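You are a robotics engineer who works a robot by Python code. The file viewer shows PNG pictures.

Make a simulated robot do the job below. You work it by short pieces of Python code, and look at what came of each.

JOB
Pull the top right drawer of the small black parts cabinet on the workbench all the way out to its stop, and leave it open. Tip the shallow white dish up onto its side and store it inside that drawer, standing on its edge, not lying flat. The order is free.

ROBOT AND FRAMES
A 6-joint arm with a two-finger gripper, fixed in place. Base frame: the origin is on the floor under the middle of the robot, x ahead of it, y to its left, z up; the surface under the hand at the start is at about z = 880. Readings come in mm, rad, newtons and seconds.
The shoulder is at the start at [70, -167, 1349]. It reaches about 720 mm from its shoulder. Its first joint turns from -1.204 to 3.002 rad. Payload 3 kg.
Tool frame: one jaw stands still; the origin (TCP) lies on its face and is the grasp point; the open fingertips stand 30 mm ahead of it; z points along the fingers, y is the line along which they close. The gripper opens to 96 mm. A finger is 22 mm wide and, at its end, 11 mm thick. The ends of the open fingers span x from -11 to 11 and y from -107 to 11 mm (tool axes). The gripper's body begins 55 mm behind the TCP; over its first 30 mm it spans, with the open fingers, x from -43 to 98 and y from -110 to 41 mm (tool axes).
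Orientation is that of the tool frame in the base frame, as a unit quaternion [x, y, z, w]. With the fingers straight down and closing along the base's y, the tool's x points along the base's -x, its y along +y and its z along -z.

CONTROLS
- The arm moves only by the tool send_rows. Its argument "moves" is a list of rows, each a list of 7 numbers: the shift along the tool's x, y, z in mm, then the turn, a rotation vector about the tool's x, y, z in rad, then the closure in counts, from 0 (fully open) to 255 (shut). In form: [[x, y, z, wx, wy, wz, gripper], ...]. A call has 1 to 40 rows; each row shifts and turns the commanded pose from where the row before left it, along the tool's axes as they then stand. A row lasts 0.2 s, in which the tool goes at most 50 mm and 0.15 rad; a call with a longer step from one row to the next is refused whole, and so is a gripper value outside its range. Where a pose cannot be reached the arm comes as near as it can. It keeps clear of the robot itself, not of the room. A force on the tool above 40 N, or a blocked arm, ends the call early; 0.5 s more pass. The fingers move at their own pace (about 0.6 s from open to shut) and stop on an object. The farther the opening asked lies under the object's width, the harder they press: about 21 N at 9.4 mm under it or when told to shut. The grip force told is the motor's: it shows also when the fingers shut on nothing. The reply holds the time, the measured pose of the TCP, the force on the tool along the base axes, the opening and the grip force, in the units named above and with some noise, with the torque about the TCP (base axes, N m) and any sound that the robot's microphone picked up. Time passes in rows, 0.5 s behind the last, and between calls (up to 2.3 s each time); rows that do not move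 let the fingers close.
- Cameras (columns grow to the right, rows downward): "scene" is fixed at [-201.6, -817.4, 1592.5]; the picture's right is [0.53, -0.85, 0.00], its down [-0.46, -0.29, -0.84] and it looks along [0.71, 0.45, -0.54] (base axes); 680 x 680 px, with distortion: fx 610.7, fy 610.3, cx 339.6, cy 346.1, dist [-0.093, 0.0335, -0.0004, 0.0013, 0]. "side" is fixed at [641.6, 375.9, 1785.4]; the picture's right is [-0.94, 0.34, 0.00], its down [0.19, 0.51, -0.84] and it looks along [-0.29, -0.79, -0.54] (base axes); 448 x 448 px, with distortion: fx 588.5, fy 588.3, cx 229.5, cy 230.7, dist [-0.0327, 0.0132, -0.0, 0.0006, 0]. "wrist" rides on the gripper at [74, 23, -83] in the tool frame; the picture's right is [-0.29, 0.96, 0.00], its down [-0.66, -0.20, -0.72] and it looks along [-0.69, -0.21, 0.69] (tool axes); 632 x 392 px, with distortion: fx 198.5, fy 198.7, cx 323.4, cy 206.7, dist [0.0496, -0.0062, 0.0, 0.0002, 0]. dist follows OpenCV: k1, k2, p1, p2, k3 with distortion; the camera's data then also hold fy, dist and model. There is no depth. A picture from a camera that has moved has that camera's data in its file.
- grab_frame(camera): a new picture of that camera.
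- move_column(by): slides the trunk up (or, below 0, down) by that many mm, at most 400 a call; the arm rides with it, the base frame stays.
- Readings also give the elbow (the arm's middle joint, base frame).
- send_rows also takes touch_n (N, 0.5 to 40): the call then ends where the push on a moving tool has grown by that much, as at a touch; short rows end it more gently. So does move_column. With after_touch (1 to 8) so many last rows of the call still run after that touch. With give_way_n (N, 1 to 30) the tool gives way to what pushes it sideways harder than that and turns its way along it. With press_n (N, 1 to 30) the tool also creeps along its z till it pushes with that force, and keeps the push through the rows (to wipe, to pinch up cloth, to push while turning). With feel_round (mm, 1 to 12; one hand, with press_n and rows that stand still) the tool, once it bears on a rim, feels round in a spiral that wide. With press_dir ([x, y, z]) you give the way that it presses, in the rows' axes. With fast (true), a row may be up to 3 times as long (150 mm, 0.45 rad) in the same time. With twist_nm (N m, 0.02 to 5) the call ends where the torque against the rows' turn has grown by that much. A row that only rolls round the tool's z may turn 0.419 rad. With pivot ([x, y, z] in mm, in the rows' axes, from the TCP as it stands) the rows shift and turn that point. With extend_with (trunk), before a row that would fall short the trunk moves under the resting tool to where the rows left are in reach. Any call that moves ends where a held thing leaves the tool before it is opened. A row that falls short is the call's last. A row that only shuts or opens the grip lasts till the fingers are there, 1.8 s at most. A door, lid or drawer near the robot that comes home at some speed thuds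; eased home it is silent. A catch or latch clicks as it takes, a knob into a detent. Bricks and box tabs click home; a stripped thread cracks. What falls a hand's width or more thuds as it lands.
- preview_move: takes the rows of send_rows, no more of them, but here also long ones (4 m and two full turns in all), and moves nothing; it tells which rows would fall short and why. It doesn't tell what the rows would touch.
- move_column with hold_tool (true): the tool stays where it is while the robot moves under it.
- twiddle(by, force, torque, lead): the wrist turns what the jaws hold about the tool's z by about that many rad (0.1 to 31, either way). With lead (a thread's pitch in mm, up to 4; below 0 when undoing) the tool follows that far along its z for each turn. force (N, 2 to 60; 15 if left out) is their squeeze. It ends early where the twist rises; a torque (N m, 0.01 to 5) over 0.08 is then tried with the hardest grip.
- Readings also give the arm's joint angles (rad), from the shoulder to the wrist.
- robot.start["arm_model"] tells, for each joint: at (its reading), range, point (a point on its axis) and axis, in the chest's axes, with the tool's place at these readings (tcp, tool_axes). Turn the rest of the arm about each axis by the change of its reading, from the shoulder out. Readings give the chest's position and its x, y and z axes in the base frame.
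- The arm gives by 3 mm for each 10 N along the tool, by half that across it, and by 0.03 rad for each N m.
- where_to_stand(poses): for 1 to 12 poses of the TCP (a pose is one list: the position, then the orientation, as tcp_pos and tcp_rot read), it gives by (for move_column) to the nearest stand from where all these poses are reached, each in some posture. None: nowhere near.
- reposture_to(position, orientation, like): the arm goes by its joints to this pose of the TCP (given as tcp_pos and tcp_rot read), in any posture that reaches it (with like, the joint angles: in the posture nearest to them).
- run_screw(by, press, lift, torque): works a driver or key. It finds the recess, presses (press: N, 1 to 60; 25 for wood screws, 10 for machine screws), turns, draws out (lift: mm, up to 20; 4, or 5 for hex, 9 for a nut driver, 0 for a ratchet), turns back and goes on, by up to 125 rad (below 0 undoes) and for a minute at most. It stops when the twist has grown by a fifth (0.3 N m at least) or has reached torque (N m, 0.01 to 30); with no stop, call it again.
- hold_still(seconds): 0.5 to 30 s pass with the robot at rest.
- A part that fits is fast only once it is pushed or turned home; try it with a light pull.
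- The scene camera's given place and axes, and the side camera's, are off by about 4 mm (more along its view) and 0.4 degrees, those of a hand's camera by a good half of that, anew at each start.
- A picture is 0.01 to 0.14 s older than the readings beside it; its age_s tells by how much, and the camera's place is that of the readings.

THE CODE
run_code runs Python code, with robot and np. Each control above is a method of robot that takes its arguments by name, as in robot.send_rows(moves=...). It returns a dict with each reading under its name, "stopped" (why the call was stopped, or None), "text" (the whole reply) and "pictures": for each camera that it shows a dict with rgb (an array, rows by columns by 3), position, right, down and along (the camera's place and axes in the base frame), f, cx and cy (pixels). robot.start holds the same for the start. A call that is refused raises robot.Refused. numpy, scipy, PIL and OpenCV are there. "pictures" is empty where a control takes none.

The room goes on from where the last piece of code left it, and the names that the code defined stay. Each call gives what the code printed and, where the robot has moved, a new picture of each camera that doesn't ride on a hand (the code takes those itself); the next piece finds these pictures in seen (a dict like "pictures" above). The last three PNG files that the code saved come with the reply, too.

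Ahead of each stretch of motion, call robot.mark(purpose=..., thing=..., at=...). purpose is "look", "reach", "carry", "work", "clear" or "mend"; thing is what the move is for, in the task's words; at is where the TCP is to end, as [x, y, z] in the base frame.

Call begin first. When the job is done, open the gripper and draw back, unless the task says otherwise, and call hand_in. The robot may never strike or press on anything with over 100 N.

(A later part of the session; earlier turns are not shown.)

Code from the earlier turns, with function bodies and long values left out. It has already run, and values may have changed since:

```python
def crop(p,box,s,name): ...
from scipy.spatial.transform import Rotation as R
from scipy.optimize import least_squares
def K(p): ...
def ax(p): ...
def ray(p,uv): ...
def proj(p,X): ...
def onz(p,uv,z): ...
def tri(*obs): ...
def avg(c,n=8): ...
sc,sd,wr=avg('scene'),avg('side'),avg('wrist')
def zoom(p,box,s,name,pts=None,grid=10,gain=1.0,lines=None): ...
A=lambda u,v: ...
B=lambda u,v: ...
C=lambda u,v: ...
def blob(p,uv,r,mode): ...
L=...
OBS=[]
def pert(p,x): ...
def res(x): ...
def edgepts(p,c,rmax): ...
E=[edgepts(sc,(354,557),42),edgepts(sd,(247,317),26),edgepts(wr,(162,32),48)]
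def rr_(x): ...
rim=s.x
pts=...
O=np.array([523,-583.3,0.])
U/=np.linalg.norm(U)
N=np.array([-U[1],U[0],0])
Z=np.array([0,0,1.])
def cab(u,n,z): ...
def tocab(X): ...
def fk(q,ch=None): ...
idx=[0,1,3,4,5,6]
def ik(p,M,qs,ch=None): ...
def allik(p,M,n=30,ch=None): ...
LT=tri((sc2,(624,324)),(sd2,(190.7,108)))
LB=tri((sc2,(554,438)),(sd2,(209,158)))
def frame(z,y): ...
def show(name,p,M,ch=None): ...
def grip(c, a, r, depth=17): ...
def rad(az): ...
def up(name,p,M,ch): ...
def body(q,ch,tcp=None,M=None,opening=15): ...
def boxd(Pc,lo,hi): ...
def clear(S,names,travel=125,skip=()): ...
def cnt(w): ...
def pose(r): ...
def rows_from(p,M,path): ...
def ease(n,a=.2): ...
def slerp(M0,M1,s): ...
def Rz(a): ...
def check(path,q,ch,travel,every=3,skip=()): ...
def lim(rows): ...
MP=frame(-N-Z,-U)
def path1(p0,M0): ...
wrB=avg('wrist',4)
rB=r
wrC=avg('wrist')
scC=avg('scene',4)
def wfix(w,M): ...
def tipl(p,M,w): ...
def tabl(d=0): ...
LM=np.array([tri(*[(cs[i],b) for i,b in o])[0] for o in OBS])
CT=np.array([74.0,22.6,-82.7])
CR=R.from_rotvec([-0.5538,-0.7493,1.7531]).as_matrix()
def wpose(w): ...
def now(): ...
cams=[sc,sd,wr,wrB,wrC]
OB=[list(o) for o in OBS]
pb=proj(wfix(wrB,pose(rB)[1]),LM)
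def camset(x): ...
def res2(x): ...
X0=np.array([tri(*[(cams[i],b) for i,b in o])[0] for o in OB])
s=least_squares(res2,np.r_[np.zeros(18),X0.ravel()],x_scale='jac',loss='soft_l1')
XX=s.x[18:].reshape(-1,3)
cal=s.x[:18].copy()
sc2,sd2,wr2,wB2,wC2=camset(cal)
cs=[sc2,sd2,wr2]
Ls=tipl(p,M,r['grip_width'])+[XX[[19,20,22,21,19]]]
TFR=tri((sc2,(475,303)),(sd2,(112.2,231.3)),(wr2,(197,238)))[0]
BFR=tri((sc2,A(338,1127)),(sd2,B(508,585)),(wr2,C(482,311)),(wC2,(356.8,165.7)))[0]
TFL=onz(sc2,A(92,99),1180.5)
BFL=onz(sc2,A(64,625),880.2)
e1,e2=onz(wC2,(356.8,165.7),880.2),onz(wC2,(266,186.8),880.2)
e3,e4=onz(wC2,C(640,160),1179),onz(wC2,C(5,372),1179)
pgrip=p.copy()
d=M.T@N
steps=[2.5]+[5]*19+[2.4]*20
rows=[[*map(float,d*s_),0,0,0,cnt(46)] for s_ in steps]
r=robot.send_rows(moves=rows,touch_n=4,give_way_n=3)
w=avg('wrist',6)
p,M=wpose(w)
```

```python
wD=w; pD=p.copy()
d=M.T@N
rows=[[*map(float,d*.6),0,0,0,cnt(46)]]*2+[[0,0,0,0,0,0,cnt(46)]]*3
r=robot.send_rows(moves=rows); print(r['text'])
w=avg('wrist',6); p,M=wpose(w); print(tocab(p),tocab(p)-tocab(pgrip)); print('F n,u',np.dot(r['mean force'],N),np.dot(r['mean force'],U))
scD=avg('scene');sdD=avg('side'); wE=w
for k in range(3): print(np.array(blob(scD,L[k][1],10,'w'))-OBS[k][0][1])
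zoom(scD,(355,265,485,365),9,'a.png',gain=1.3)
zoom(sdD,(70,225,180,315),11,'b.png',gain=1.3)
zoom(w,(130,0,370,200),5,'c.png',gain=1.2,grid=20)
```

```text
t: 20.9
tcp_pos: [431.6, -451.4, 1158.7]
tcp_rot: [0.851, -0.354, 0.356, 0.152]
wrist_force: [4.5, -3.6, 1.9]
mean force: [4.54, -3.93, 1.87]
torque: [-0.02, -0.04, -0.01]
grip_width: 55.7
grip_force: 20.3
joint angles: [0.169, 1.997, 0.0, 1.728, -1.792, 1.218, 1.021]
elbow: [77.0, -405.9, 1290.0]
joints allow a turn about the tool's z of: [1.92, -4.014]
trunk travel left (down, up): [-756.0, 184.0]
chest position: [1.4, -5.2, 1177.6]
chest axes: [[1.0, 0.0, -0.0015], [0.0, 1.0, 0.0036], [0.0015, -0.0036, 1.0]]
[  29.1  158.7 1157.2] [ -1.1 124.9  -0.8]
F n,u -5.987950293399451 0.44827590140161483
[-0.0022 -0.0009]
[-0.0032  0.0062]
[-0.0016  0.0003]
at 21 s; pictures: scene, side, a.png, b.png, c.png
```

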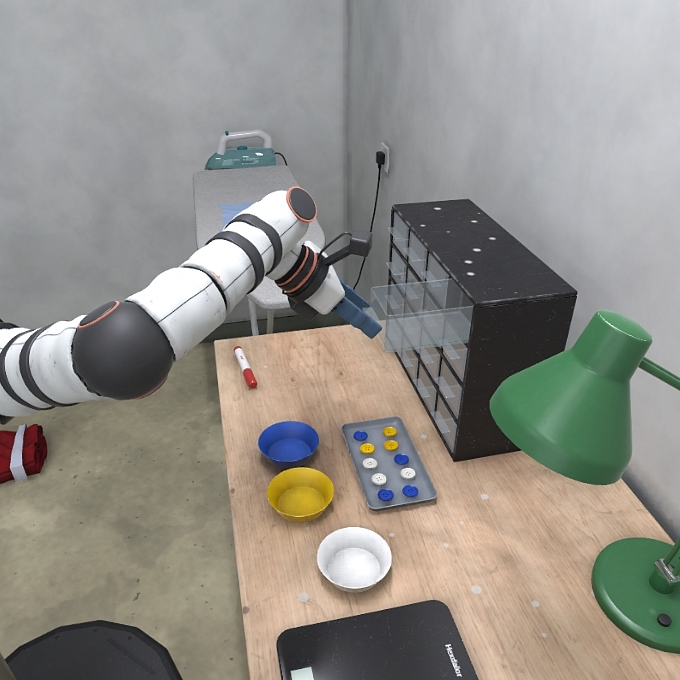

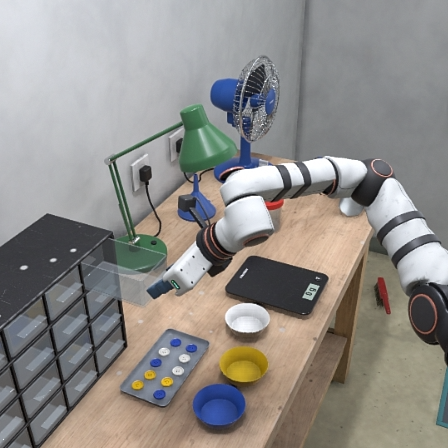

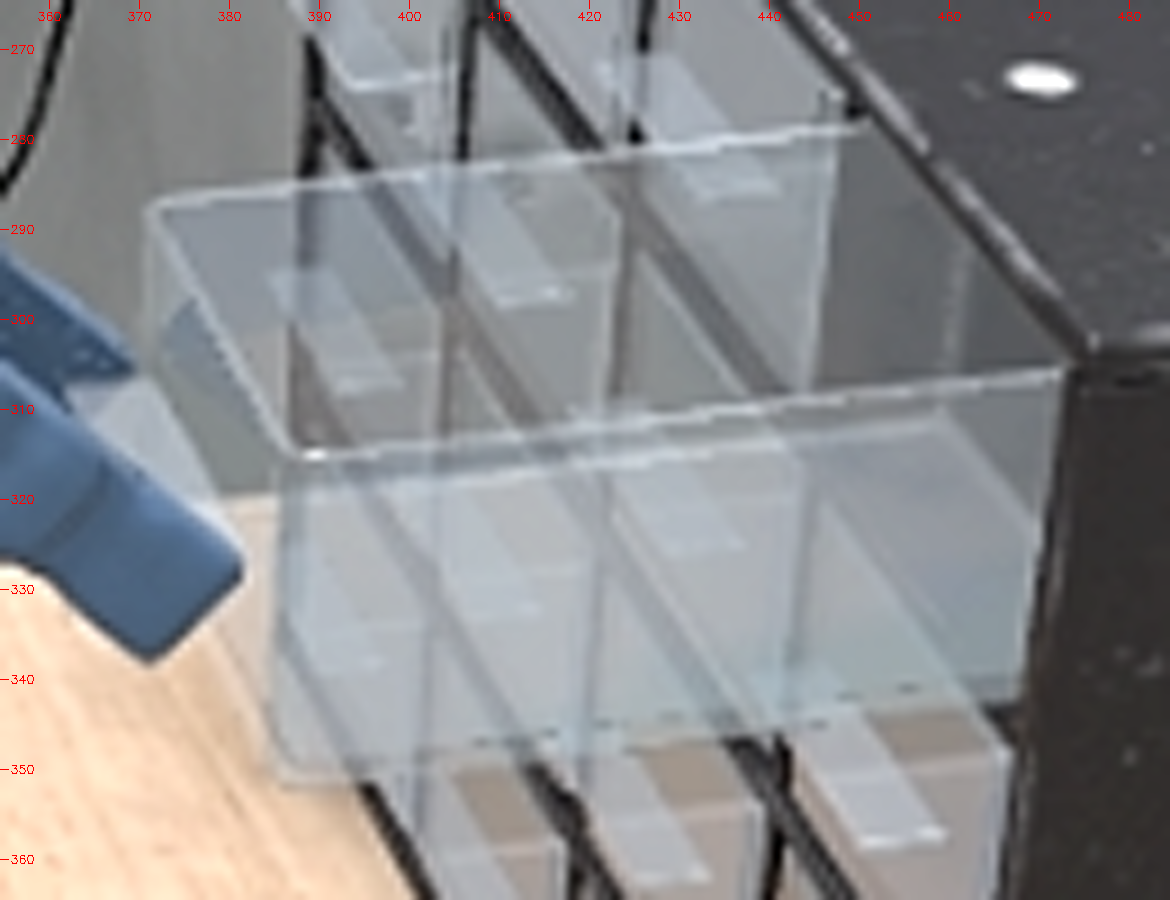

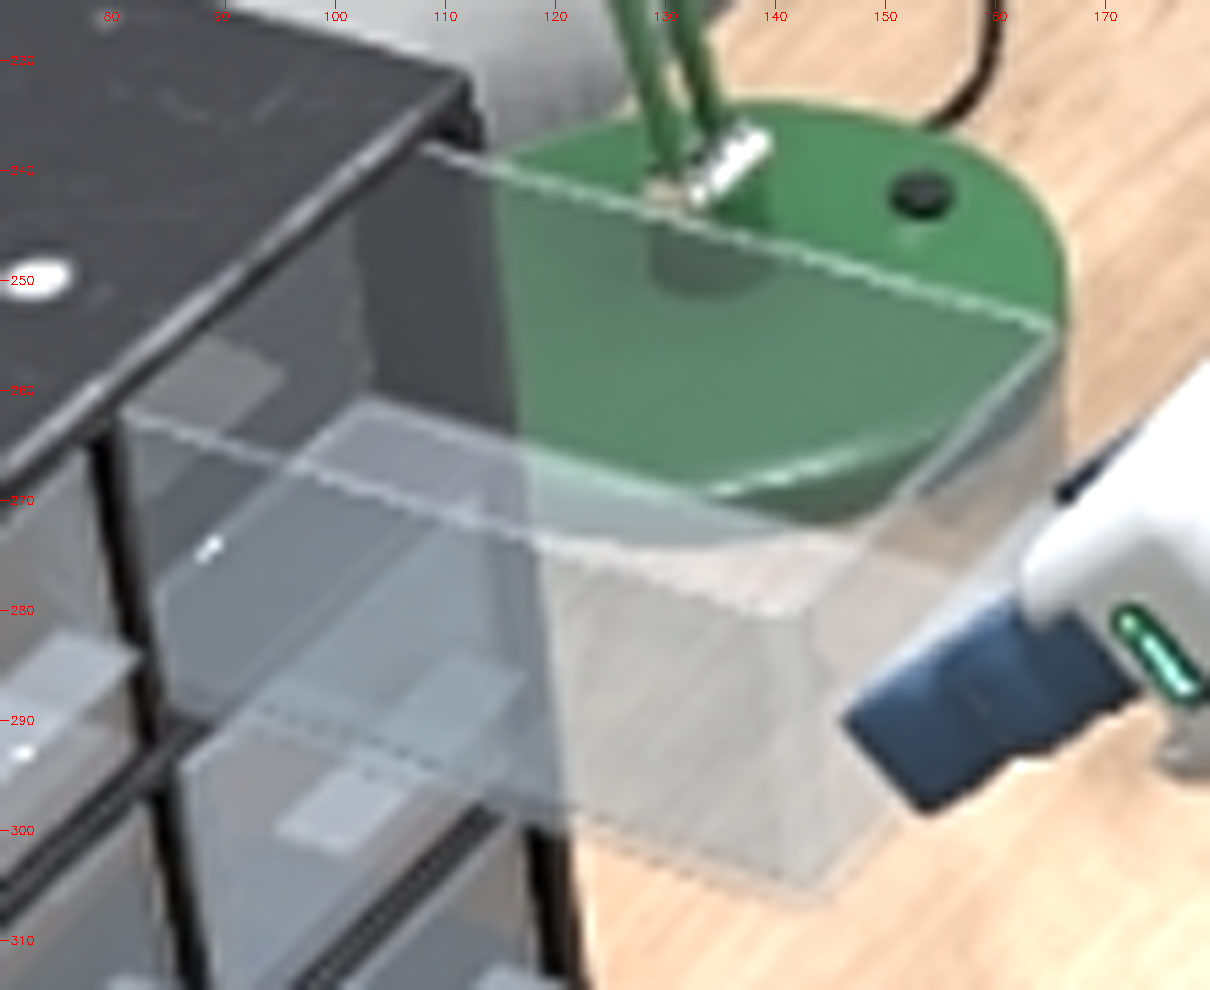

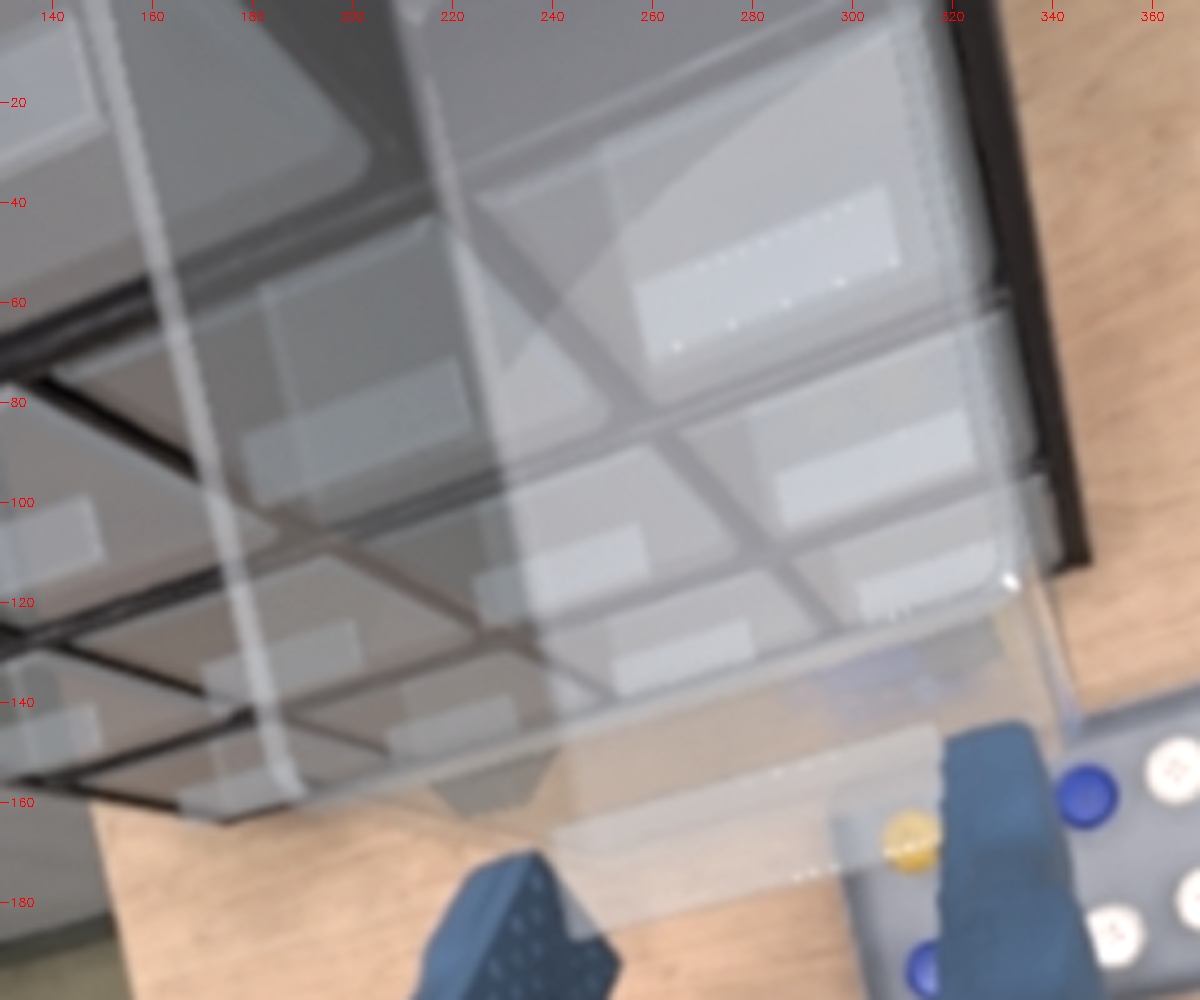

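```python
wE2=wfix(wE,M)
print('front top left',tocab(tri((sc2,(371.7,287.7)),(sd2,(141.7,280.3)),(wE2,(187.8,157.8)))[0]))
print('front top right',tocab(tri((sc2,(386.8,315.3)),(sd2,(165,254.5)),(wE2,(333,115.5)))[0]))
print('front bot left',tocab(tri((sd2,(143.8,306.5)),(wE2,(243,167)))[0]))
print('front bot right',tocab(tri((sc2,(385.5,351.3)),(wE2,(344.5,143.5)))[0]))
for uv in [(149,0),(164,60),(180,130)]: print('left top edge',tocab(onz(wE2,uv,1171)))
for uv in [(220,40),(232,100)]: print('left floor edge',tocab(onz(wE2,uv,1109)))
print('rear floor',tocab(onz(sc2,(459,311),1109)),tocab(onz(sd2,(103,261),1109)))
E2=E+[edgepts(wE,(486,203),45),edgepts(wrC,(488,263),43),edgepts(wrB,(88,45),75)]; c2=cs+[wE2,wC2,wB2]
def rr_(x): return np.array([np.linalg.norm(onz(c,uv,x[2])[:2]-x[:2])-x[3] for c,e in zip(c2,E2) for uv in e])
s=least_squares(rr_,rim,loss='cauchy'); print('rim',s.x,np.median(np.abs(s.fun))); rim=s.x
O=O+3.7*U+1.0*N   # cabinet corner after calibration
qn=np.array(r['joint angles']); ch=np.array([.8,-2,1178.8])
for az in (25,30,35,40):
    pk,MK=grip(rim[:3],Z,rad(az),19)
    q,e=ik(pk,MK,[-.55,2.1,0,1.03,-1.29,1.58,.74],ch); print('pick',az,q.round(2),round(e,3),clear(*body(q,ch),travel=127,skip=('fixed','moving')))
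    for up_ in (25,60,100):
        q,e=ik(pk-MK[:,2]*25+Z*(up_-25),MK,q,ch); print('    above',up_,q.round(2),round(e,3),clear(*body(q,ch),travel=127)['drawer'])
```

```text
front top left [  97.4  125.1 1168.3]
front top right [  13.9  125.1 1168.6]
front bot left [  98.9  122.9 1111.4]
front bot right [  12.4  124.9 1111.3]
left top edge [  95.6   41.6 1171. ]
left top edge [  95.4   73.2 1171. ]
left top edge [  95.7  111.1 1171. ]
left floor edge [  96.4   12.7 1109. ]
left floor edge [  97.9   62.4 1109. ]
rear floor [ 100.9  -21.1 1109. ] [  13.7  -22.3 1109. ]
rim [ 255.6549 -549.2387  910.3173   50.2645] 0.24905182749493093
pick 25 [-0.84  1.99  0.    1.06 -1.17  1.3   0.74] 0.0 {'cab': (127, 'wrist'), 'tabs': (115, 'housing'), 'drawer': (22, 'wrist'), 'lamp': (137, 'wrist'), 'table': (39, 'housing')}
    above 25 [-0.78  2.01  0.    1.06 -1.17  1.36  0.74] 0.0 (10, 'wrist')
    above 60 [-0.63  1.99  0.    1.08 -1.26  1.48  0.74] 0.0 (10, 'wrist')
    above 100 [-0.5   1.99  0.    1.09 -1.31  1.6   0.72] 0.0 (12, 'wrist')
pick 30 [-0.77  1.96  0.    1.13 -1.27  1.3   0.73] 0.0 {'cab': (132, 'fore'), 'tabs': (128, 'housing'), 'drawer': (29, 'wrist'), 'lamp': (144, 'wrist'), 'table': (39, 'housing')}
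    above 25 [-0.71  1.98  0.    1.14 -1.27  1.36  0.73] 0.0 (19, 'wrist')
    above 60 [-0.55  1.95  0.    1.16 -1.36  1.49  0.72] 0.0 (16, 'wrist')
    above 100 [-0.41  1.95  0.    1.17 -1.41  1.61  0.7 ] 0.0 (20, 'wrist')
pick 35 [-0.69  1.91  0.    1.2  -1.38  1.31  0.71] 0.0 {'cab': (137, 'wrist'), 'tabs': (139, 'wrist'), 'drawer': (37, 'wrist'), 'lamp': (151, 'wrist'), 'table': (39, 'housing')}
    above 25 [-0.62  1.93  0.    1.22 -1.38  1.37  0.71] 0.0 (28, 'wrist')
    above 60 [-0.46  1.9   0.    1.24 -1.47  1.51  0.7 ] 0.0 (23, 'wrist')
    above 100 [-0.31  1.89  0.    1.25 -1.52  1.64  0.67] 0.0 (31, 'wrist')
pick 40 [-0.59  1.85  0.    1.27 -1.5   1.34  0.69] 0.0 {'cab': (142, 'wrist'), 'tabs': (145, 'wrist'), 'drawer': (45, 'wrist'), 'lamp': (157, 'wrist'), 'table': (39, 'housing')}
    above 25 [-0.53  1.87  0.    1.29 -1.51  1.41  0.69] 0.0 (37, 'wrist')
    above 60 [-0.33  1.81  0.    1.32 -1.6   1.57  0.67] 0.0 (33, 'wrist')
    above 100 [-0.18  1.8   0.    1.32 -1.65  1.71  0.63] 0.0 (41, 'wrist')
at 21 s; pictures: none, as the robot has not moved
```

```python
from scipy.interpolate import PchipInterpolator, CubicSpline
def spline(way,n,a=.15,wrot=130):
    # way: list of (p,M,width); smooth path, even pace
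    Ps=np.array([w_[0] for w_ in way]); Mm=way[len(way)//2][1]
    Rv=np.array([R.from_matrix(Mm.T@w_[1]).as_rotvec() for w_ in way]); G=np.array([w_[2] for w_ in way],float)
    t=np.r_[0,np.cumsum(np.hypot(np.linalg.norm(np.diff(Ps,axis=0),axis=1),wrot*np.linalg.norm(np.diff(Rv,axis=0),axis=1)))]; t/=t[-1]
    fp,fr,fg=PchipInterpolator(t,Ps),PchipInterpolator(t,Rv),PchipInterpolator(t,G)
    return [(fp(s_),Mm@R.from_rotvec(fr(s_)).as_matrix(),cnt(float(fg(s_)))) for s_ in ease(n,a)]
AZ=37
pk,MK=grip(rim[:3],Z,rad(AZ),19); prek=pk-MK[:,2]*33+MK[:,1]*4
print(tocab(p),tocab(prek))
p1=p+N*1.5-U*3
way=[(p1,M,72),(cab(14,182,1158),slerp(M,MK,.2),72),(cab(-25,212,1110),slerp(M,MK,.55),60),(cab(-80,214,1020),slerp(M,MK,.9),20),(prek,MK,13.5)]
pa=[(p+N*.6,M,cnt(64)),(p+N*.6-U*1,M,cnt(72)),(p1,M,cnt(72))]+spline(way,16,.25)
pcmd=p+N*1.5
rows=rows_from(pcmd,M,pa); print(lim(rows))
q=check(pa,qn,ch,125,1)
print(robot.preview_move(moves=rows)['text'])
```

```text
[  25.4  157.7 1157.2] [-106.9  203.1  951.9]
(19, np.float64(24.9), np.float64(0.107))
0 [ 0.18  1.96  0.    1.72 -1.82  1.23  1.01] 0.0 {'cab': (129, 'moving'), 'tabs': (130, 'moving'), 'drawer': (-7, 'fixed'), 'lamp': (237, 'elbow'), 'table': (240, 'upper')}
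1 [ 0.19  1.95  0.    1.72 -1.83  1.24  1.  ] 0.0 {'cab': (129, 'moving'), 'tabs': (130, 'moving'), 'drawer': (-6, 'fixed'), 'lamp': (235, 'elbow'), 'table': (240, 'upper')}
2 [ 0.22  1.91  0.    1.73 -1.85  1.27  0.99] 0.0 {'cab': (130, 'moving'), 'tabs': (130, 'moving'), 'drawer': (-4, 'fixed'), 'lamp': (232, 'elbow'), 'table': (240, 'upper')}
3 [ 0.21  1.94  0.    1.72 -1.82  1.27  0.99] 0.0 {'cab': (132, 'moving'), 'tabs': (132, 'moving'), 'drawer': (-2, 'fixed'), 'lamp': (235, 'elbow'), 'table': (240, 'upper')}
4 [ 0.17  2.    0.    1.71 -1.74  1.28  0.99] 0.0 {'cab': (138, 'moving'), 'tabs': (137, 'moving'), 'drawer': (3, 'fixed'), 'lamp': (240, 'cam'), 'table': (240, 'upper')}
5 [ 0.13  2.06  0.    1.68 -1.65  1.31  0.97] 0.0 {'cab': (148, 'moving'), 'tabs': (144, 'moving'), 'drawer': (10, 'moving'), 'lamp': (241, 'cam'), 'table': (240, 'upper')}
6 [ 0.11  2.08  0.    1.65 -1.58  1.39  0.93] 0.0 {'cab': (158, 'moving'), 'tabs': (151, 'moving'), 'drawer': (19, 'moving'), 'lamp': (235, 'cam'), 'table': (234, 'moving')}
7 [ 0.11  2.04  0.    1.64 -1.57  1.48  0.91] 0.0 {'cab': (165, 'cam'), 'tabs': (156, 'moving'), 'drawer': (37, 'moving'), 'lamp': (224, 'cam'), 'table': (215, 'moving')}
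8 [ 0.1   1.97  0.    1.64 -1.6   1.57  0.9 ] 0.0 {'cab': (157, 'cam'), 'tabs': (163, 'moving'), 'drawer': (54, 'moving'), 'lamp': (213, 'cam'), 'table': (193, 'moving')}
9 [ 0.09  1.92  0.    1.62 -1.63  1.64  0.89] 0.0 {'cab': (151, 'cam'), 'tabs': (170, 'moving'), 'drawer': (51, 'cam'), 'lamp': (204, 'cam'), 'table': (173, 'moving')}
10 [ 0.06  1.87  0.    1.59 -1.65  1.7   0.87] 0.0 {'cab': (145, 'cam'), 'tabs': (177, 'moving'), 'drawer': (45, 'cam'), 'lamp': (194, 'cam'), 'table': (154, 'moving')}
11 [ 0.02  1.82  0.    1.54 -1.68  1.73  0.83] 0.0 {'cab': (142, 'cam'), 'tabs': (163, 'cam'), 'drawer': (48, 'cam'), 'lamp': (185, 'cam'), 'table': (135, 'moving')}
12 [-0.04  1.8   0.    1.49 -1.68  1.73  0.8 ] 0.0 {'cab': (139, 'cam'), 'tabs': (152, 'cam'), 'drawer': (56, 'cam'), 'lamp': (177, 'cam'), 'table': (117, 'moving')}
13 [-0.12  1.79  0.    1.44 -1.67  1.7   0.78] 0.0 {'cab': (138, 'cam'), 'tabs': (144, 'cam'), 'drawer': (49, 'wrist'), 'lamp': (172, 'wrist'), 'table': (97, 'moving')}
14 [-0.24  1.81  0.    1.39 -1.62  1.63  0.76] 0.0 {'cab': (137, 'cam'), 'tabs': (141, 'cam'), 'drawer': (39, 'wrist'), 'lamp': (162, 'wrist'), 'table': (76, 'moving')}
15 [-0.36  1.84  0.    1.33 -1.56  1.54  0.74] 0.0 {'cab': (136, 'wrist'), 'tabs': (141, 'cam'), 'drawer': (32, 'wrist'), 'lamp': (155, 'wrist'), 'table': (57, 'moving')}
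16 [-0.46  1.87  0.    1.29 -1.5   1.48  0.72] 0.0 {'cab': (134, 'wrist'), 'tabs': (142, 'cam'), 'drawer': (31, 'wrist'), 'lamp': (152, 'wrist'), 'table': (42, 'moving')}
17 [-0.52  1.89  0.    1.27 -1.47  1.44  0.71] 0.0 {'cab': (133, 'wrist'), 'tabs': (143, 'cam'), 'drawer': (31, 'wrist'), 'lamp': (151, 'wrist'), 'table': (33, 'moving')}
18 [-0.54  1.89  0.    1.26 -1.46  1.42  0.7 ] 0.0 {'cab': (132, 'wrist'), 'tabs': (143, 'cam'), 'drawer': (32, 'wrist'), 'lamp': (150, 'wrist'), 'table': (30, 'moving')}
every row is in reach
at 21 s; pictures: scene, side
```

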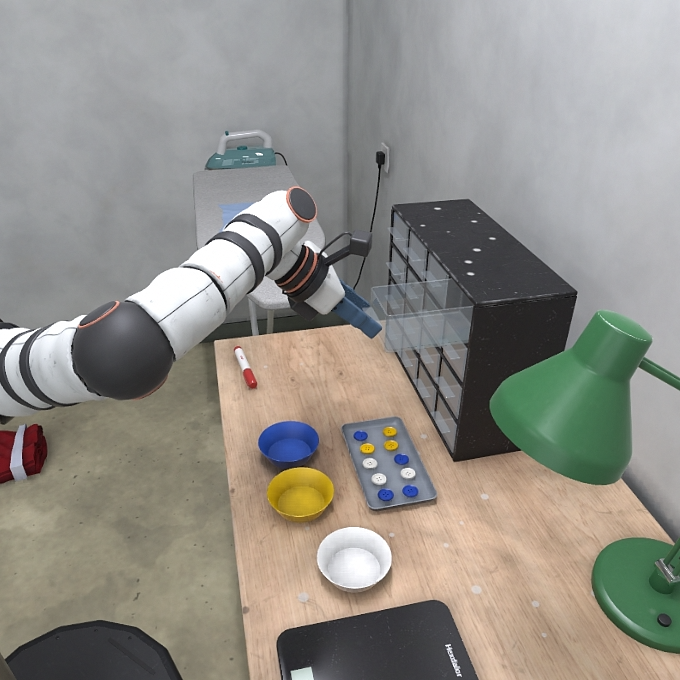

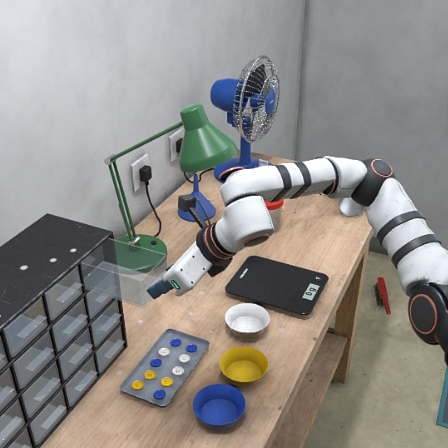

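```python
way=[(pcmd,M,72),(pcmd-U*3+N*4,M,72)]+way[1:]
pa=spline(way,18,.25); rows=rows_from(pcmd,M,pa); print(lim(rows))
robot.mark(purpose='clear',thing='top right drawer of the parts cabinet',at=[float(v) for v in pcmd.round()])
r=robot.send_rows(moves=[[0,0,0,0,0,0,cnt(72)]]); print(r['grip_width'],r['wrist_force'])
assert r['grip_width']>68
robot.mark(purpose='reach',thing='shallow white dish',at=[float(v) for v in pk.round()])
r=robot.send_rows(moves=rows); print(r['text'])
w=avg('wrist',6); p,M=wpose(w); print(p-prek,R.from_matrix(M@MK.T).as_rotvec()); wF=w; wF2=wfix(w,M)
def circ(c,a,rr):
    e1=np.cross(a,[.3,.9,.1]);e1/=np.linalg.norm(e1);e2=np.cross(a,e1);t=np.linspace(0,2*np.pi,61)[:,None]; return c+rr*(np.cos(t)*e1+np.sin(t)*e2)
def dishl(c,a): return [circ(c,a,50.2),circ(c-a*27.8,a,35.5)]
Ls=tipl(p,M,r['grip_width'])+dishl(rim[:3],Z)
zoom(w,(240,50,480,250),5,'a.png',lines=[proj(wF2,t) for t in Ls],grid=20)
scF=avg('scene',4); zoom(scF,(290,440,430,610),6,'b.png',lines=[proj(sc2,t) for t in Ls],grid=20)
```

```text
(18, np.float64(22.2), np.float64(0.116))
71.5 [0.3, -1.9, 0.9]
t: 27.4
tcp_pos: [307.8, -510.2, 953.1]
tcp_rot: [0.874, -0.434, -0.097, 0.194]
wrist_force: [-0.6, -0.5, 0.5]
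torque: [0.02, 0.0, 0.01]
grip_width: 12.8
grip_force: 0.1
joint angles: [-0.524, 1.899, 0.0, 1.278, -1.463, 1.435, 0.719]
elbow: [134.5, -413.6, 1238.5]
joints allow a turn about the tool's z of: [2.269, -3.665]
trunk travel left (down, up): [-756.0, 184.0]
chest position: [-0.9, -4.0, 1179.4]
chest axes: [[1.0, 0.0, -0.0003], [0.0, 1.0, 0.0029], [0.0003, -0.0029, 1.0]]
[1.6767 2.0008 0.4916] [ 0.0007 -0.001   0.0034]
at 27 s; pictures: scene, side, a.png, b.png
```

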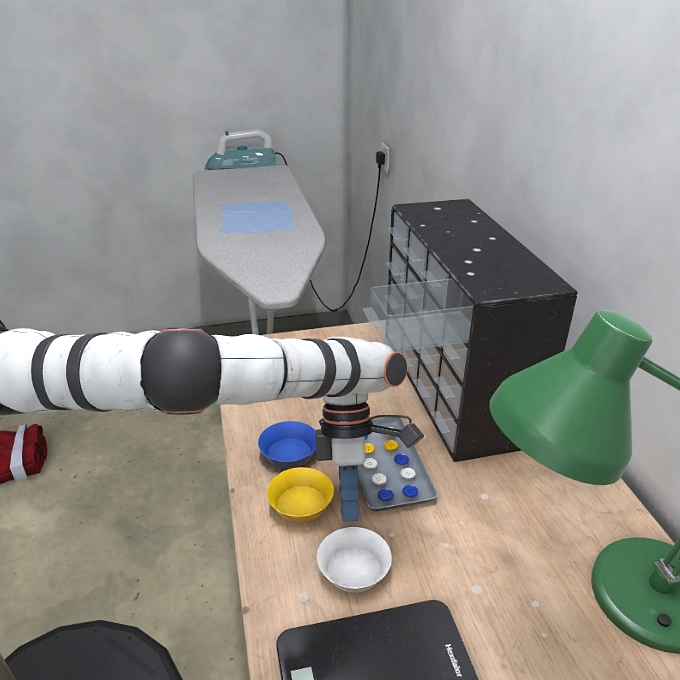

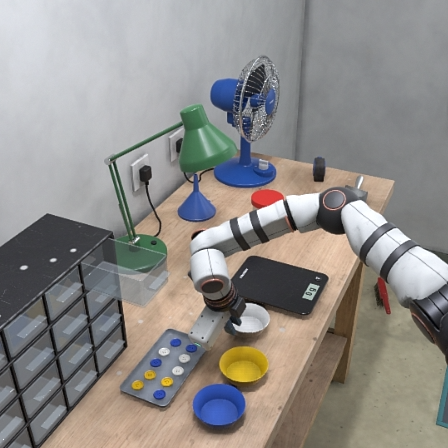

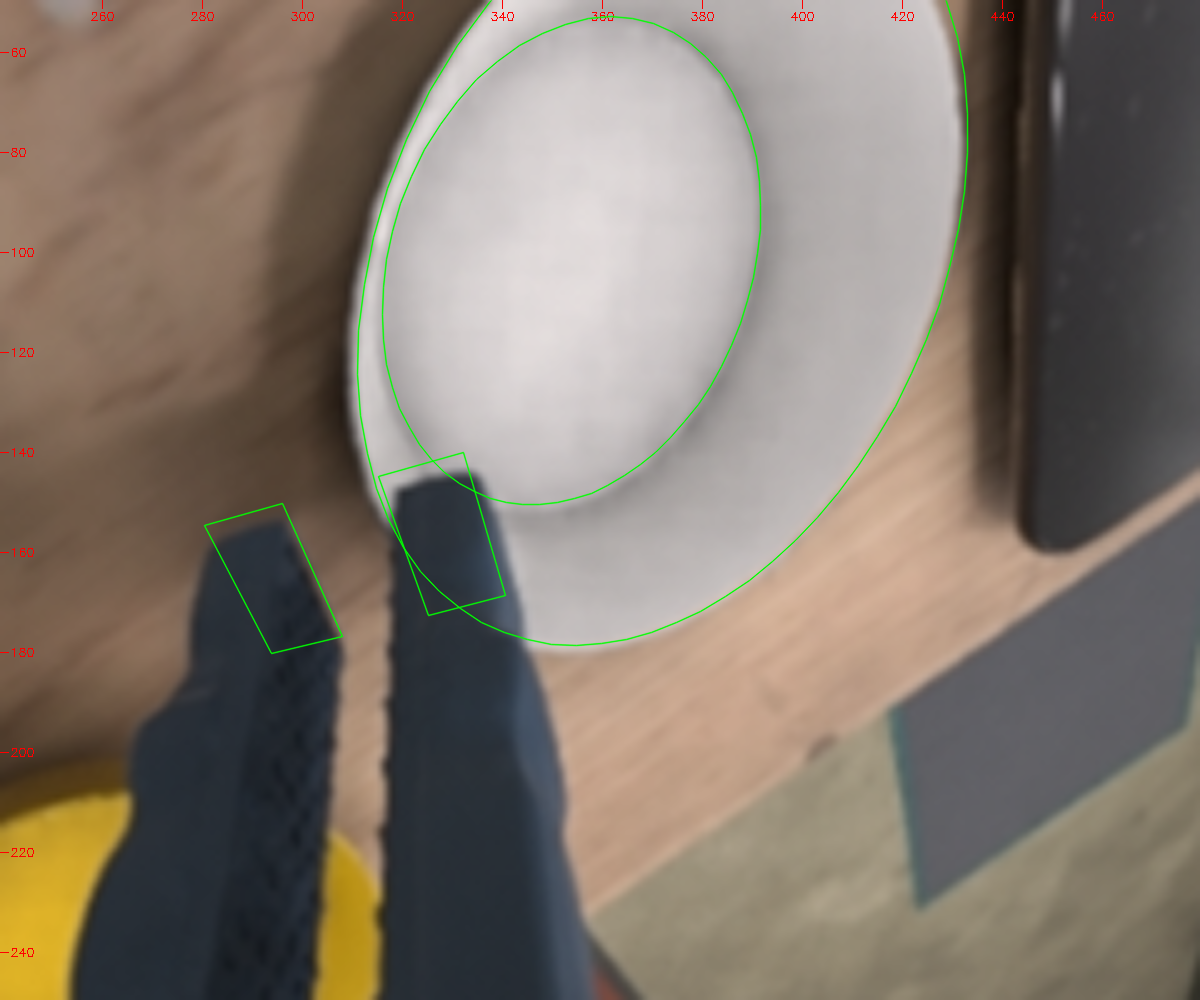

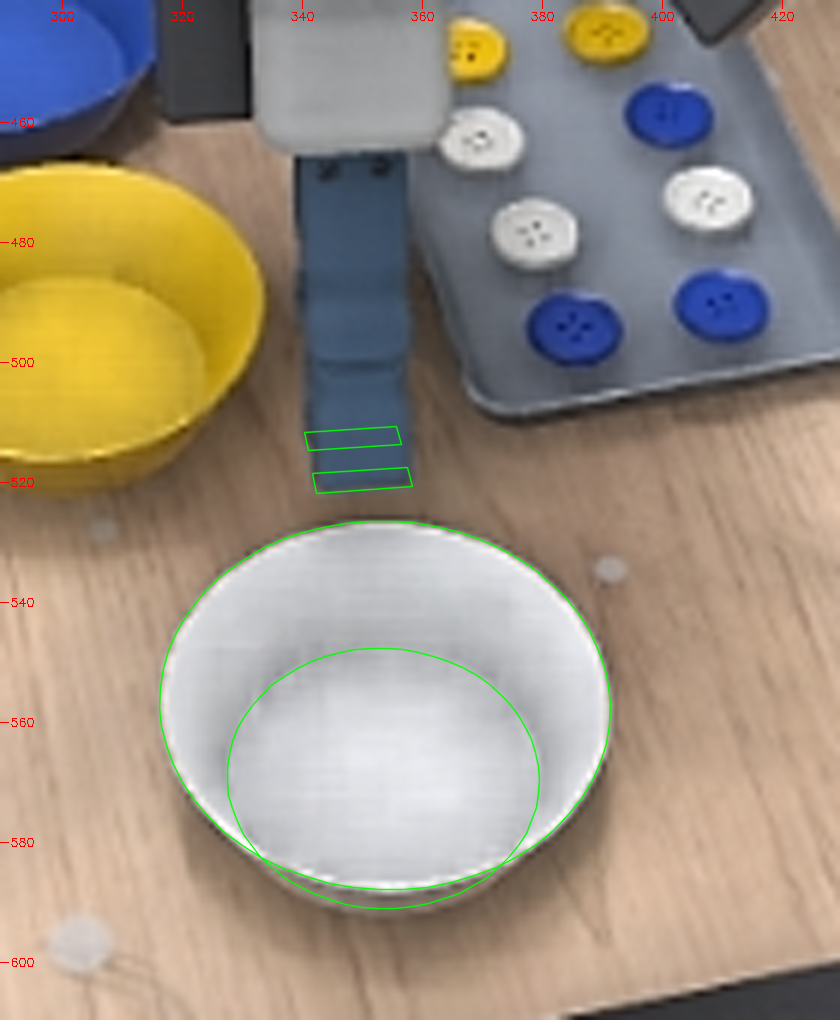

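```python
pk2=pk+rad(AZ)*1.0; yk,zk=MK[:,1],MK[:,2]; g=cnt(13.5)
pa=[(pk2-zk*27+yk*3,MK,g),(pk2-zk*17+yk*3.5,MK,g),(pk2-zk*8+yk*3,MK,g),(pk2-zk*2+yk*2,MK,g),(pk2+yk*.5,MK,g),(pk2+yk*.5,MK,g),(pk2+yk*.5,MK,255),(pk2+yk*.5,MK,255)]
r=robot.send_rows(moves=rows_from(p,M,pa)); print(r['text'])
w=avg('wrist',6); p,M=wpose(w); print(p-pk2); wG=w; wG2=wfix(w,M)
Ls=dishl(rim[:3],Z)
zoom(w,(240,20,500,270),4,'a.png',lines=[proj(wG2,t) for t in Ls],grid=20)
scG=avg('scene',4); zoom(scG,(290,440,430,610),6,'b.png',lines=[proj(sc2,t) for t in Ls],grid=20)
```

```text
t: 29.8
tcp_pos: [296.8, -519.4, 923.5]
tcp_rot: [0.872, -0.438, -0.099, 0.194]
wrist_force: [-0.1, 0.1, 1.3]
mean force: [0.06, 0.1, 0.46]
torque: [0.01, 0.07, -0.02]
grip_width: 6.1
grip_force: 20.2
joint angles: [-0.627, 1.88, 0.0, 1.244, -1.445, 1.342, 0.71]
elbow: [140.6, -418.0, 1230.5]
joints allow a turn about the tool's z of: [2.269, -3.665]
trunk travel left (down, up): [-756.0, 184.0]
chest position: [-1.0, -3.8, 1179.4]
chest axes: [[1.0, 0.0, -0.0003], [0.0, 1.0, 0.0027], [0.0003, -0.0027, 1.0]]
[-1.7794 -2.3685  1.5297]
at 30 s; pictures: scene, side, a.png, b.png
```

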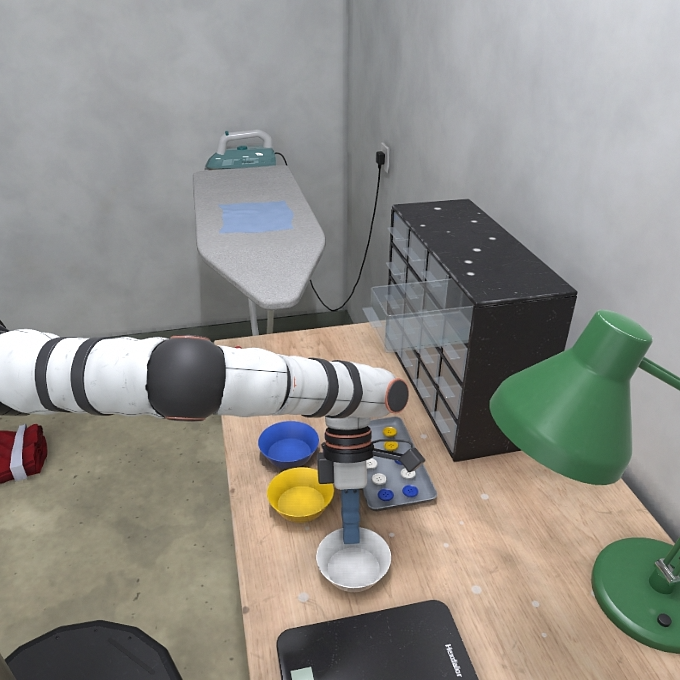

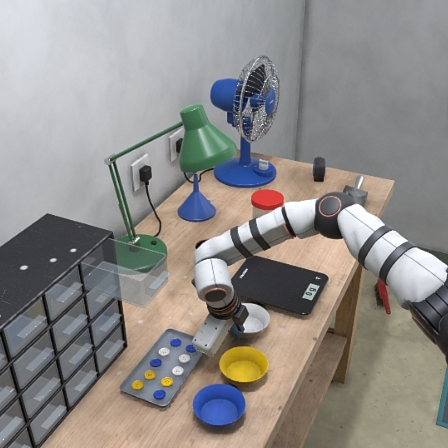

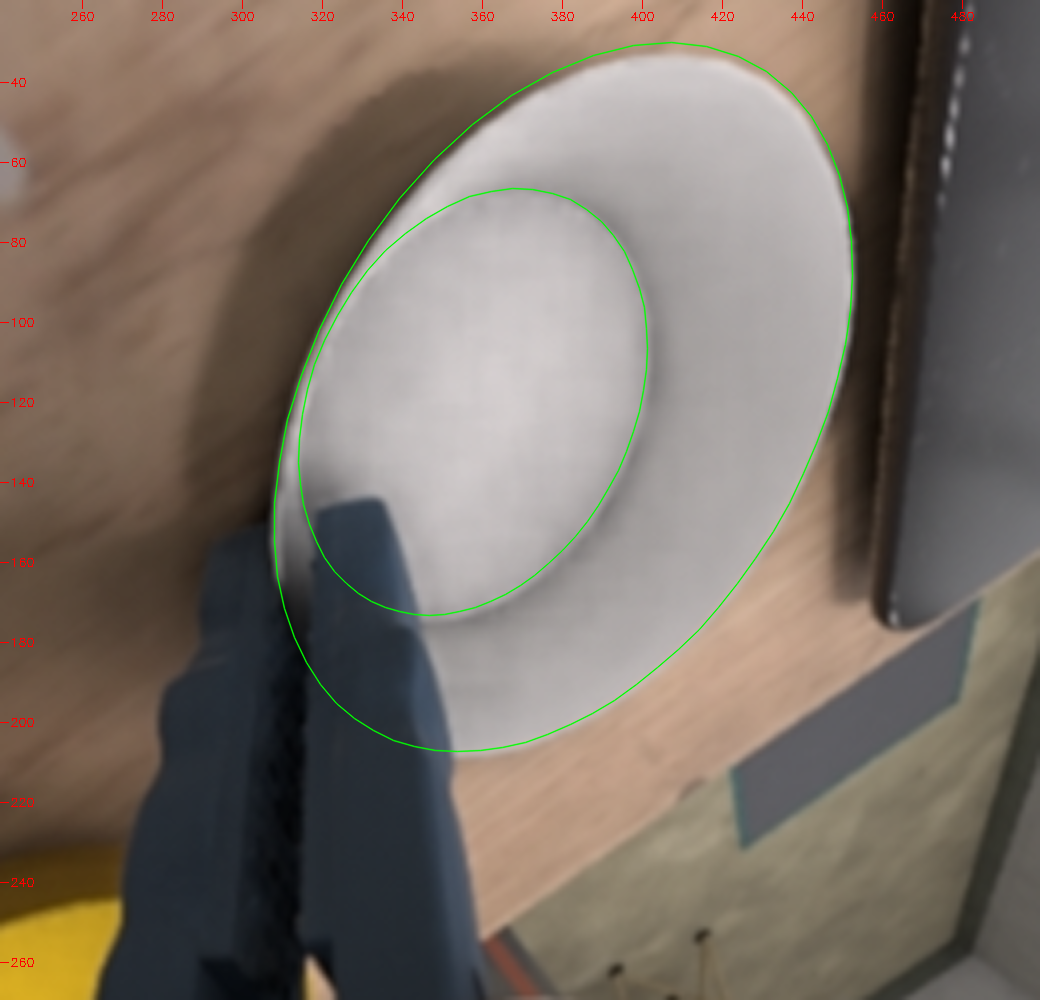

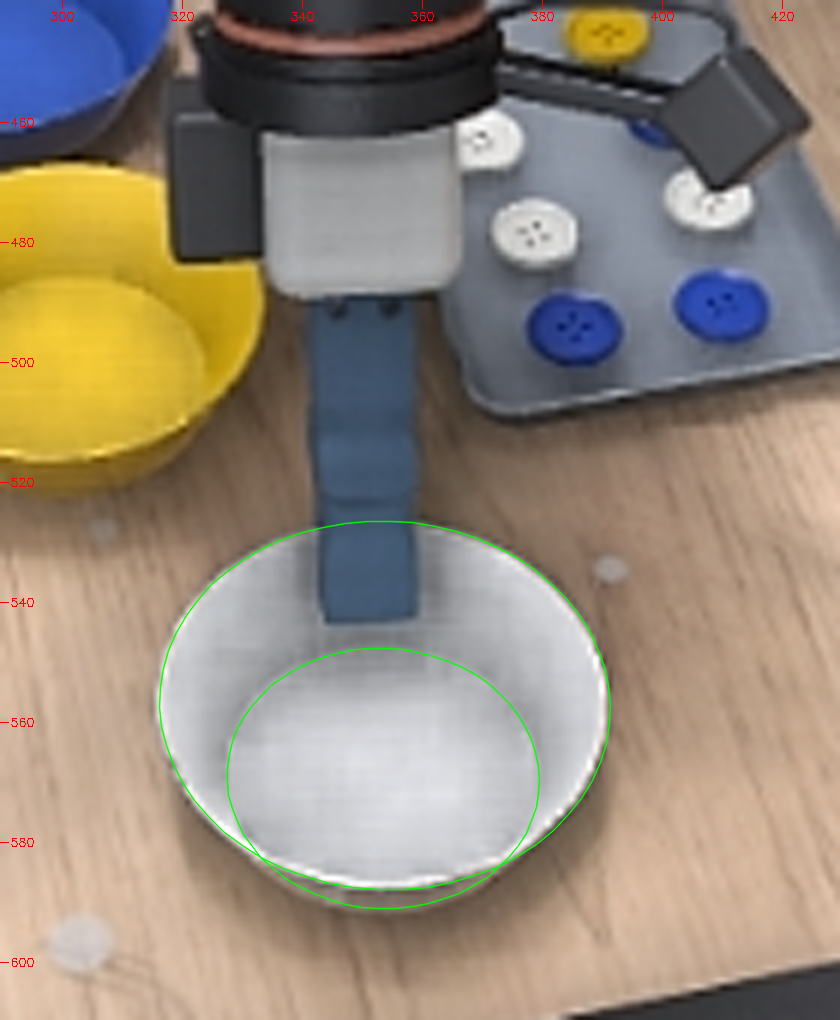

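```python
import time
ct,at=M.T@(rim[:3]-p),M.T@Z
def dframe(ct,at):
    g_=np.array([0,0,15.])-ct; rt=g_-at*(g_@at); rt/=np.linalg.norm(rt); return np.array([at,rt,np.cross(at,rt)]).T
def place(c,ph,ct,at,tilt=0):
    a=-U*np.cos(tilt)+Z*np.sin(tilt); upv=Z*np.cos(tilt)+U*np.sin(tilt)
    rr=upv*np.cos(np.radians(ph))+N*np.sin(np.radians(ph)); MM=np.array([a,rr,np.cross(a,rr)]).T@dframe(ct,at).T
    return c-MM@ct,MM
DP=np.r_[circ(ct,at,50)[:-1:4],circ(ct-at*30,at,37)[:-1:5]]
def fullbody(q,ch):
    S,nm=body(q,ch,opening=6); p_,M_,_=fk(q,ch)
    return np.r_[S,np.c_[p_+DP@M_.T,np.ones(len(DP))]],nm+['dish']*len(DP)
def dists(S):
    X=S[:,:3];Pc=np.c_[(X-O)@U,(X-O)@N,X[:,2]]
    return np.array([(boxd(Pc,(0,-158,880),(400,0,1181))-S[:,3]).min(),(np.minimum(boxd(Pc,(8,0,1107),(96,125,1171)),boxd(Pc,(25,0,1141),(81,142,1145)))-S[:,3]).min(),
      (np.minimum(np.linalg.norm(X-(LB[0]*.9+LT[0]*.1),axis=1)-78,np.linalg.norm(X-(LB[0]*.2+LT[0]*.8),axis=1)-46)-S[:,3]).min()])
qn=np.array(r['joint angles']); PH=33
pl=p+Z*35-U*4
qa,e=ik(pl,M,qn,ch); ph_,MH=place(cab(55,63,1240),PH,ct,at); qb,e2=ik(ph_,MH,[-.4,2,0,.8,.2,1.2,-.5],ch); print(qa.round(2),e,qb.round(2),e2)
print(ik(*place(cab(62,62,1160),PH,ct,at),qb,ch))
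from scipy.special import comb
def bez(x,ts):
    Cp=np.r_[[qa[idx]],x.reshape(-1,6),[qb[idx]]]; n=len(Cp)-1
    Bm=np.array([[comb(n,k)*t**k*(1-t)**(n-k) for k in range(n+1)] for t in ts]); Q=np.zeros((len(ts),7)); Q[:,idx]=Bm@Cp; return Q
ts=np.linspace(0,1,19)
def cost(x):
    Q=bez(x,ts); out=[]; Pp=[]
    for t,q in zip(ts,Q):
        S,_=fullbody(q,ch); d=dists(S); Pp.append(S[-len(DP):,:3].mean(0))
        out+=list(np.maximum(0,np.array([25,32 if t<.85 else 22,50])-d)*.05)+[max(0,1.88-q[1])*5,max(0,.6-q[3])*5]
    return np.r_[out,np.diff(Q,axis=0).ravel(),np.diff(Pp,axis=0).ravel()/200]
x0=np.array([qa[idx]+(qb-qa)[idx]*t for t in (.25,.5,.75)]).ravel(); t0=time.time()
s=least_squares(cost,x0,max_nfev=25,diff_step=1e-3); xo=s.x; print(time.time()-t0)
for q in bez(xo,ts):
    p_,M_,ps=fk(q,ch); c=clear(*fullbody(q,ch)); print(q.round(2),tocab(p_+M_@ct),c['drawer'],c['cab'],c['lamp'])
```

```text
[-0.39  1.78  0.    1.26 -1.6   1.53  0.67] 1.1650756011801092e-10 [-0.45  2.04  0.    0.71  0.25  1.3  -0.5 ] 2.94819668230126e-11
(array([-0.3782,  1.8737,  0.    ,  0.9543,  0.1249,  1.1031, -0.6105]), np.float64(1.6981017855875873e-14))
4.4870734214782715
[-0.39  1.78  0.    1.26 -1.6   1.53  0.67] [-173.3  211.7  945.3] (41, 'wrist') (142, 'wrist') (135, 'wrist')
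[-0.42  1.85  0.    1.15 -1.52  1.59  0.57] [-186.5  207.6  974.2] (33, 'wrist') (137, 'wrist') (112, 'wrist')
[-0.41  1.88  0.    1.07 -1.44  1.66  0.48] [-188.5  207.8  997.6] (32, 'wrist') (132, 'wrist') (95, 'wrist')
[-0.38  1.9   0.    1.01 -1.37  1.73  0.39] [-183.8  210.8 1016.6] (40, 'wrist') (129, 'wrist') (83, 'wrist')
[-0.34  1.91  0.    0.96 -1.3   1.8   0.32] [-174.7  215.  1032.7] (33, 'housing') (133, 'wrist') (73, 'wrist')
[-0.29  1.91  0.    0.92 -1.22  1.86  0.25] [-162.8  219.3 1047.7] (31, 'housing') (143, 'wrist') (66, 'wrist')
[-0.24  1.9   0.    0.88 -1.14  1.91  0.18] [-149.3  222.8 1062.9] (31, 'housing') (149, 'cam') (61, 'wrist')
[-0.19  1.9   0.    0.85 -1.06  1.95  0.12] [-134.9  224.7 1079.2] (45, 'housing') (145, 'cam') (58, 'wrist')
[-0.15  1.9   0.    0.82 -0.97  1.98  0.07] [-120.4  224.7 1097. ] (66, 'housing') (141, 'cam') (57, 'wrist')
[-0.12  1.91  0.    0.79 -0.87  2.    0.01] [-105.8  222.6 1116.5] (91, 'housing') (140, 'cam') (59, 'wrist')
[-0.1   1.93  0.    0.76 -0.77  2.   -0.04] [ -91.1  217.8 1137.5] (90, 'dish') (141, 'cam') (64, 'wrist')
[-0.1   1.95  0.    0.73 -0.65  1.98 -0.09] [ -75.8  210.3 1159.9] (74, 'dish') (147, 'cam') (70, 'wrist')
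[-0.11  1.98  0.    0.7  -0.54  1.94 -0.14] [ -59.3  199.6 1182.9] (57, 'dish') (156, 'cam') (78, 'wrist')
[-0.14  2.01  0.    0.67 -0.41  1.89 -0.19] [ -40.9  185.7 1205.8] (40, 'dish') (142, 'dish') (86, 'wrist')
[-0.18  2.03  0.    0.65 -0.28  1.81 -0.24] [ -20.4  168.4 1227.2] (31, 'dish') (125, 'dish') (92, 'wrist')
[-0.23  2.06  0.    0.64 -0.15  1.72 -0.3 ] [   1.9  147.5 1244.8] (32, 'dish') (110, 'dish') (95, 'wrist')
[-0.3   2.07  0.    0.64 -0.01  1.6  -0.36] [  24.2  123.  1255.8] (35, 'dish') (94, 'dish') (94, 'wrist')
[-0.37  2.07  0.    0.66  0.12  1.46 -0.43] [  43.5   94.7 1256. ] (34, 'dish') (70, 'dish') (86, 'wrist')
[-0.45  2.04  0.    0.71  0.25  1.3  -0.5 ] [  55.   63. 1240.] (18, 'dish') (36, 'dish') (74, 'wrist')
at 30 s; pictures: none, as the robot has not moved
```

```python
robot.mark(purpose='carry',thing='shallow white dish',at=[float(v) for v in place(cab(62,62,1160),PH,ct,at)[0].round()])
pa=[(p+(pl-p)*s_,M,255) for s_ in (.15,.45,.8,1)]
r=robot.send_rows(moves=rows_from(p,M,pa)); print(r['text'])
w=avg('wrist',6); p,M=wpose(w); wH=w; wH2=wfix(w,M)
Ls=dishl(p+M@ct,M@at)
zoom(w,(240,20,500,270),4,'a.png',lines=[proj(wH2,t) for t in Ls],grid=20)
scH=avg('scene',4); zoom(scH,(290,440,430,610),6,'b.png',lines=[proj(sc2,t) for t in Ls],grid=20)
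```

```text
t: 31.1
tcp_pos: [293.8, -521.6, 958.2]
tcp_rot: [0.873, -0.437, -0.098, 0.193]
wrist_force: [-0.5, 0.4, -0.1]
torque: [-0.02, -0.02, -0.03]
grip_width: 6.1
grip_force: 20.0
joint angles: [-0.33, 1.745, 0.0, 1.292, -1.658, 1.574, 0.691]
elbow: [111.3, -425.1, 1212.1]
joints allow a turn about the tool's z of: [2.269, -3.665]
trunk travel left (down, up): [-756.0, 184.0]
chest position: [-1.1, -4.1, 1179.4]
chest axes: [[1.0, 0.0, -0.0002], [0.0, 1.0, 0.003], [0.0002, -0.003, 1.0]]
at 31 s; pictures: scene, side, a.png, b.png
```

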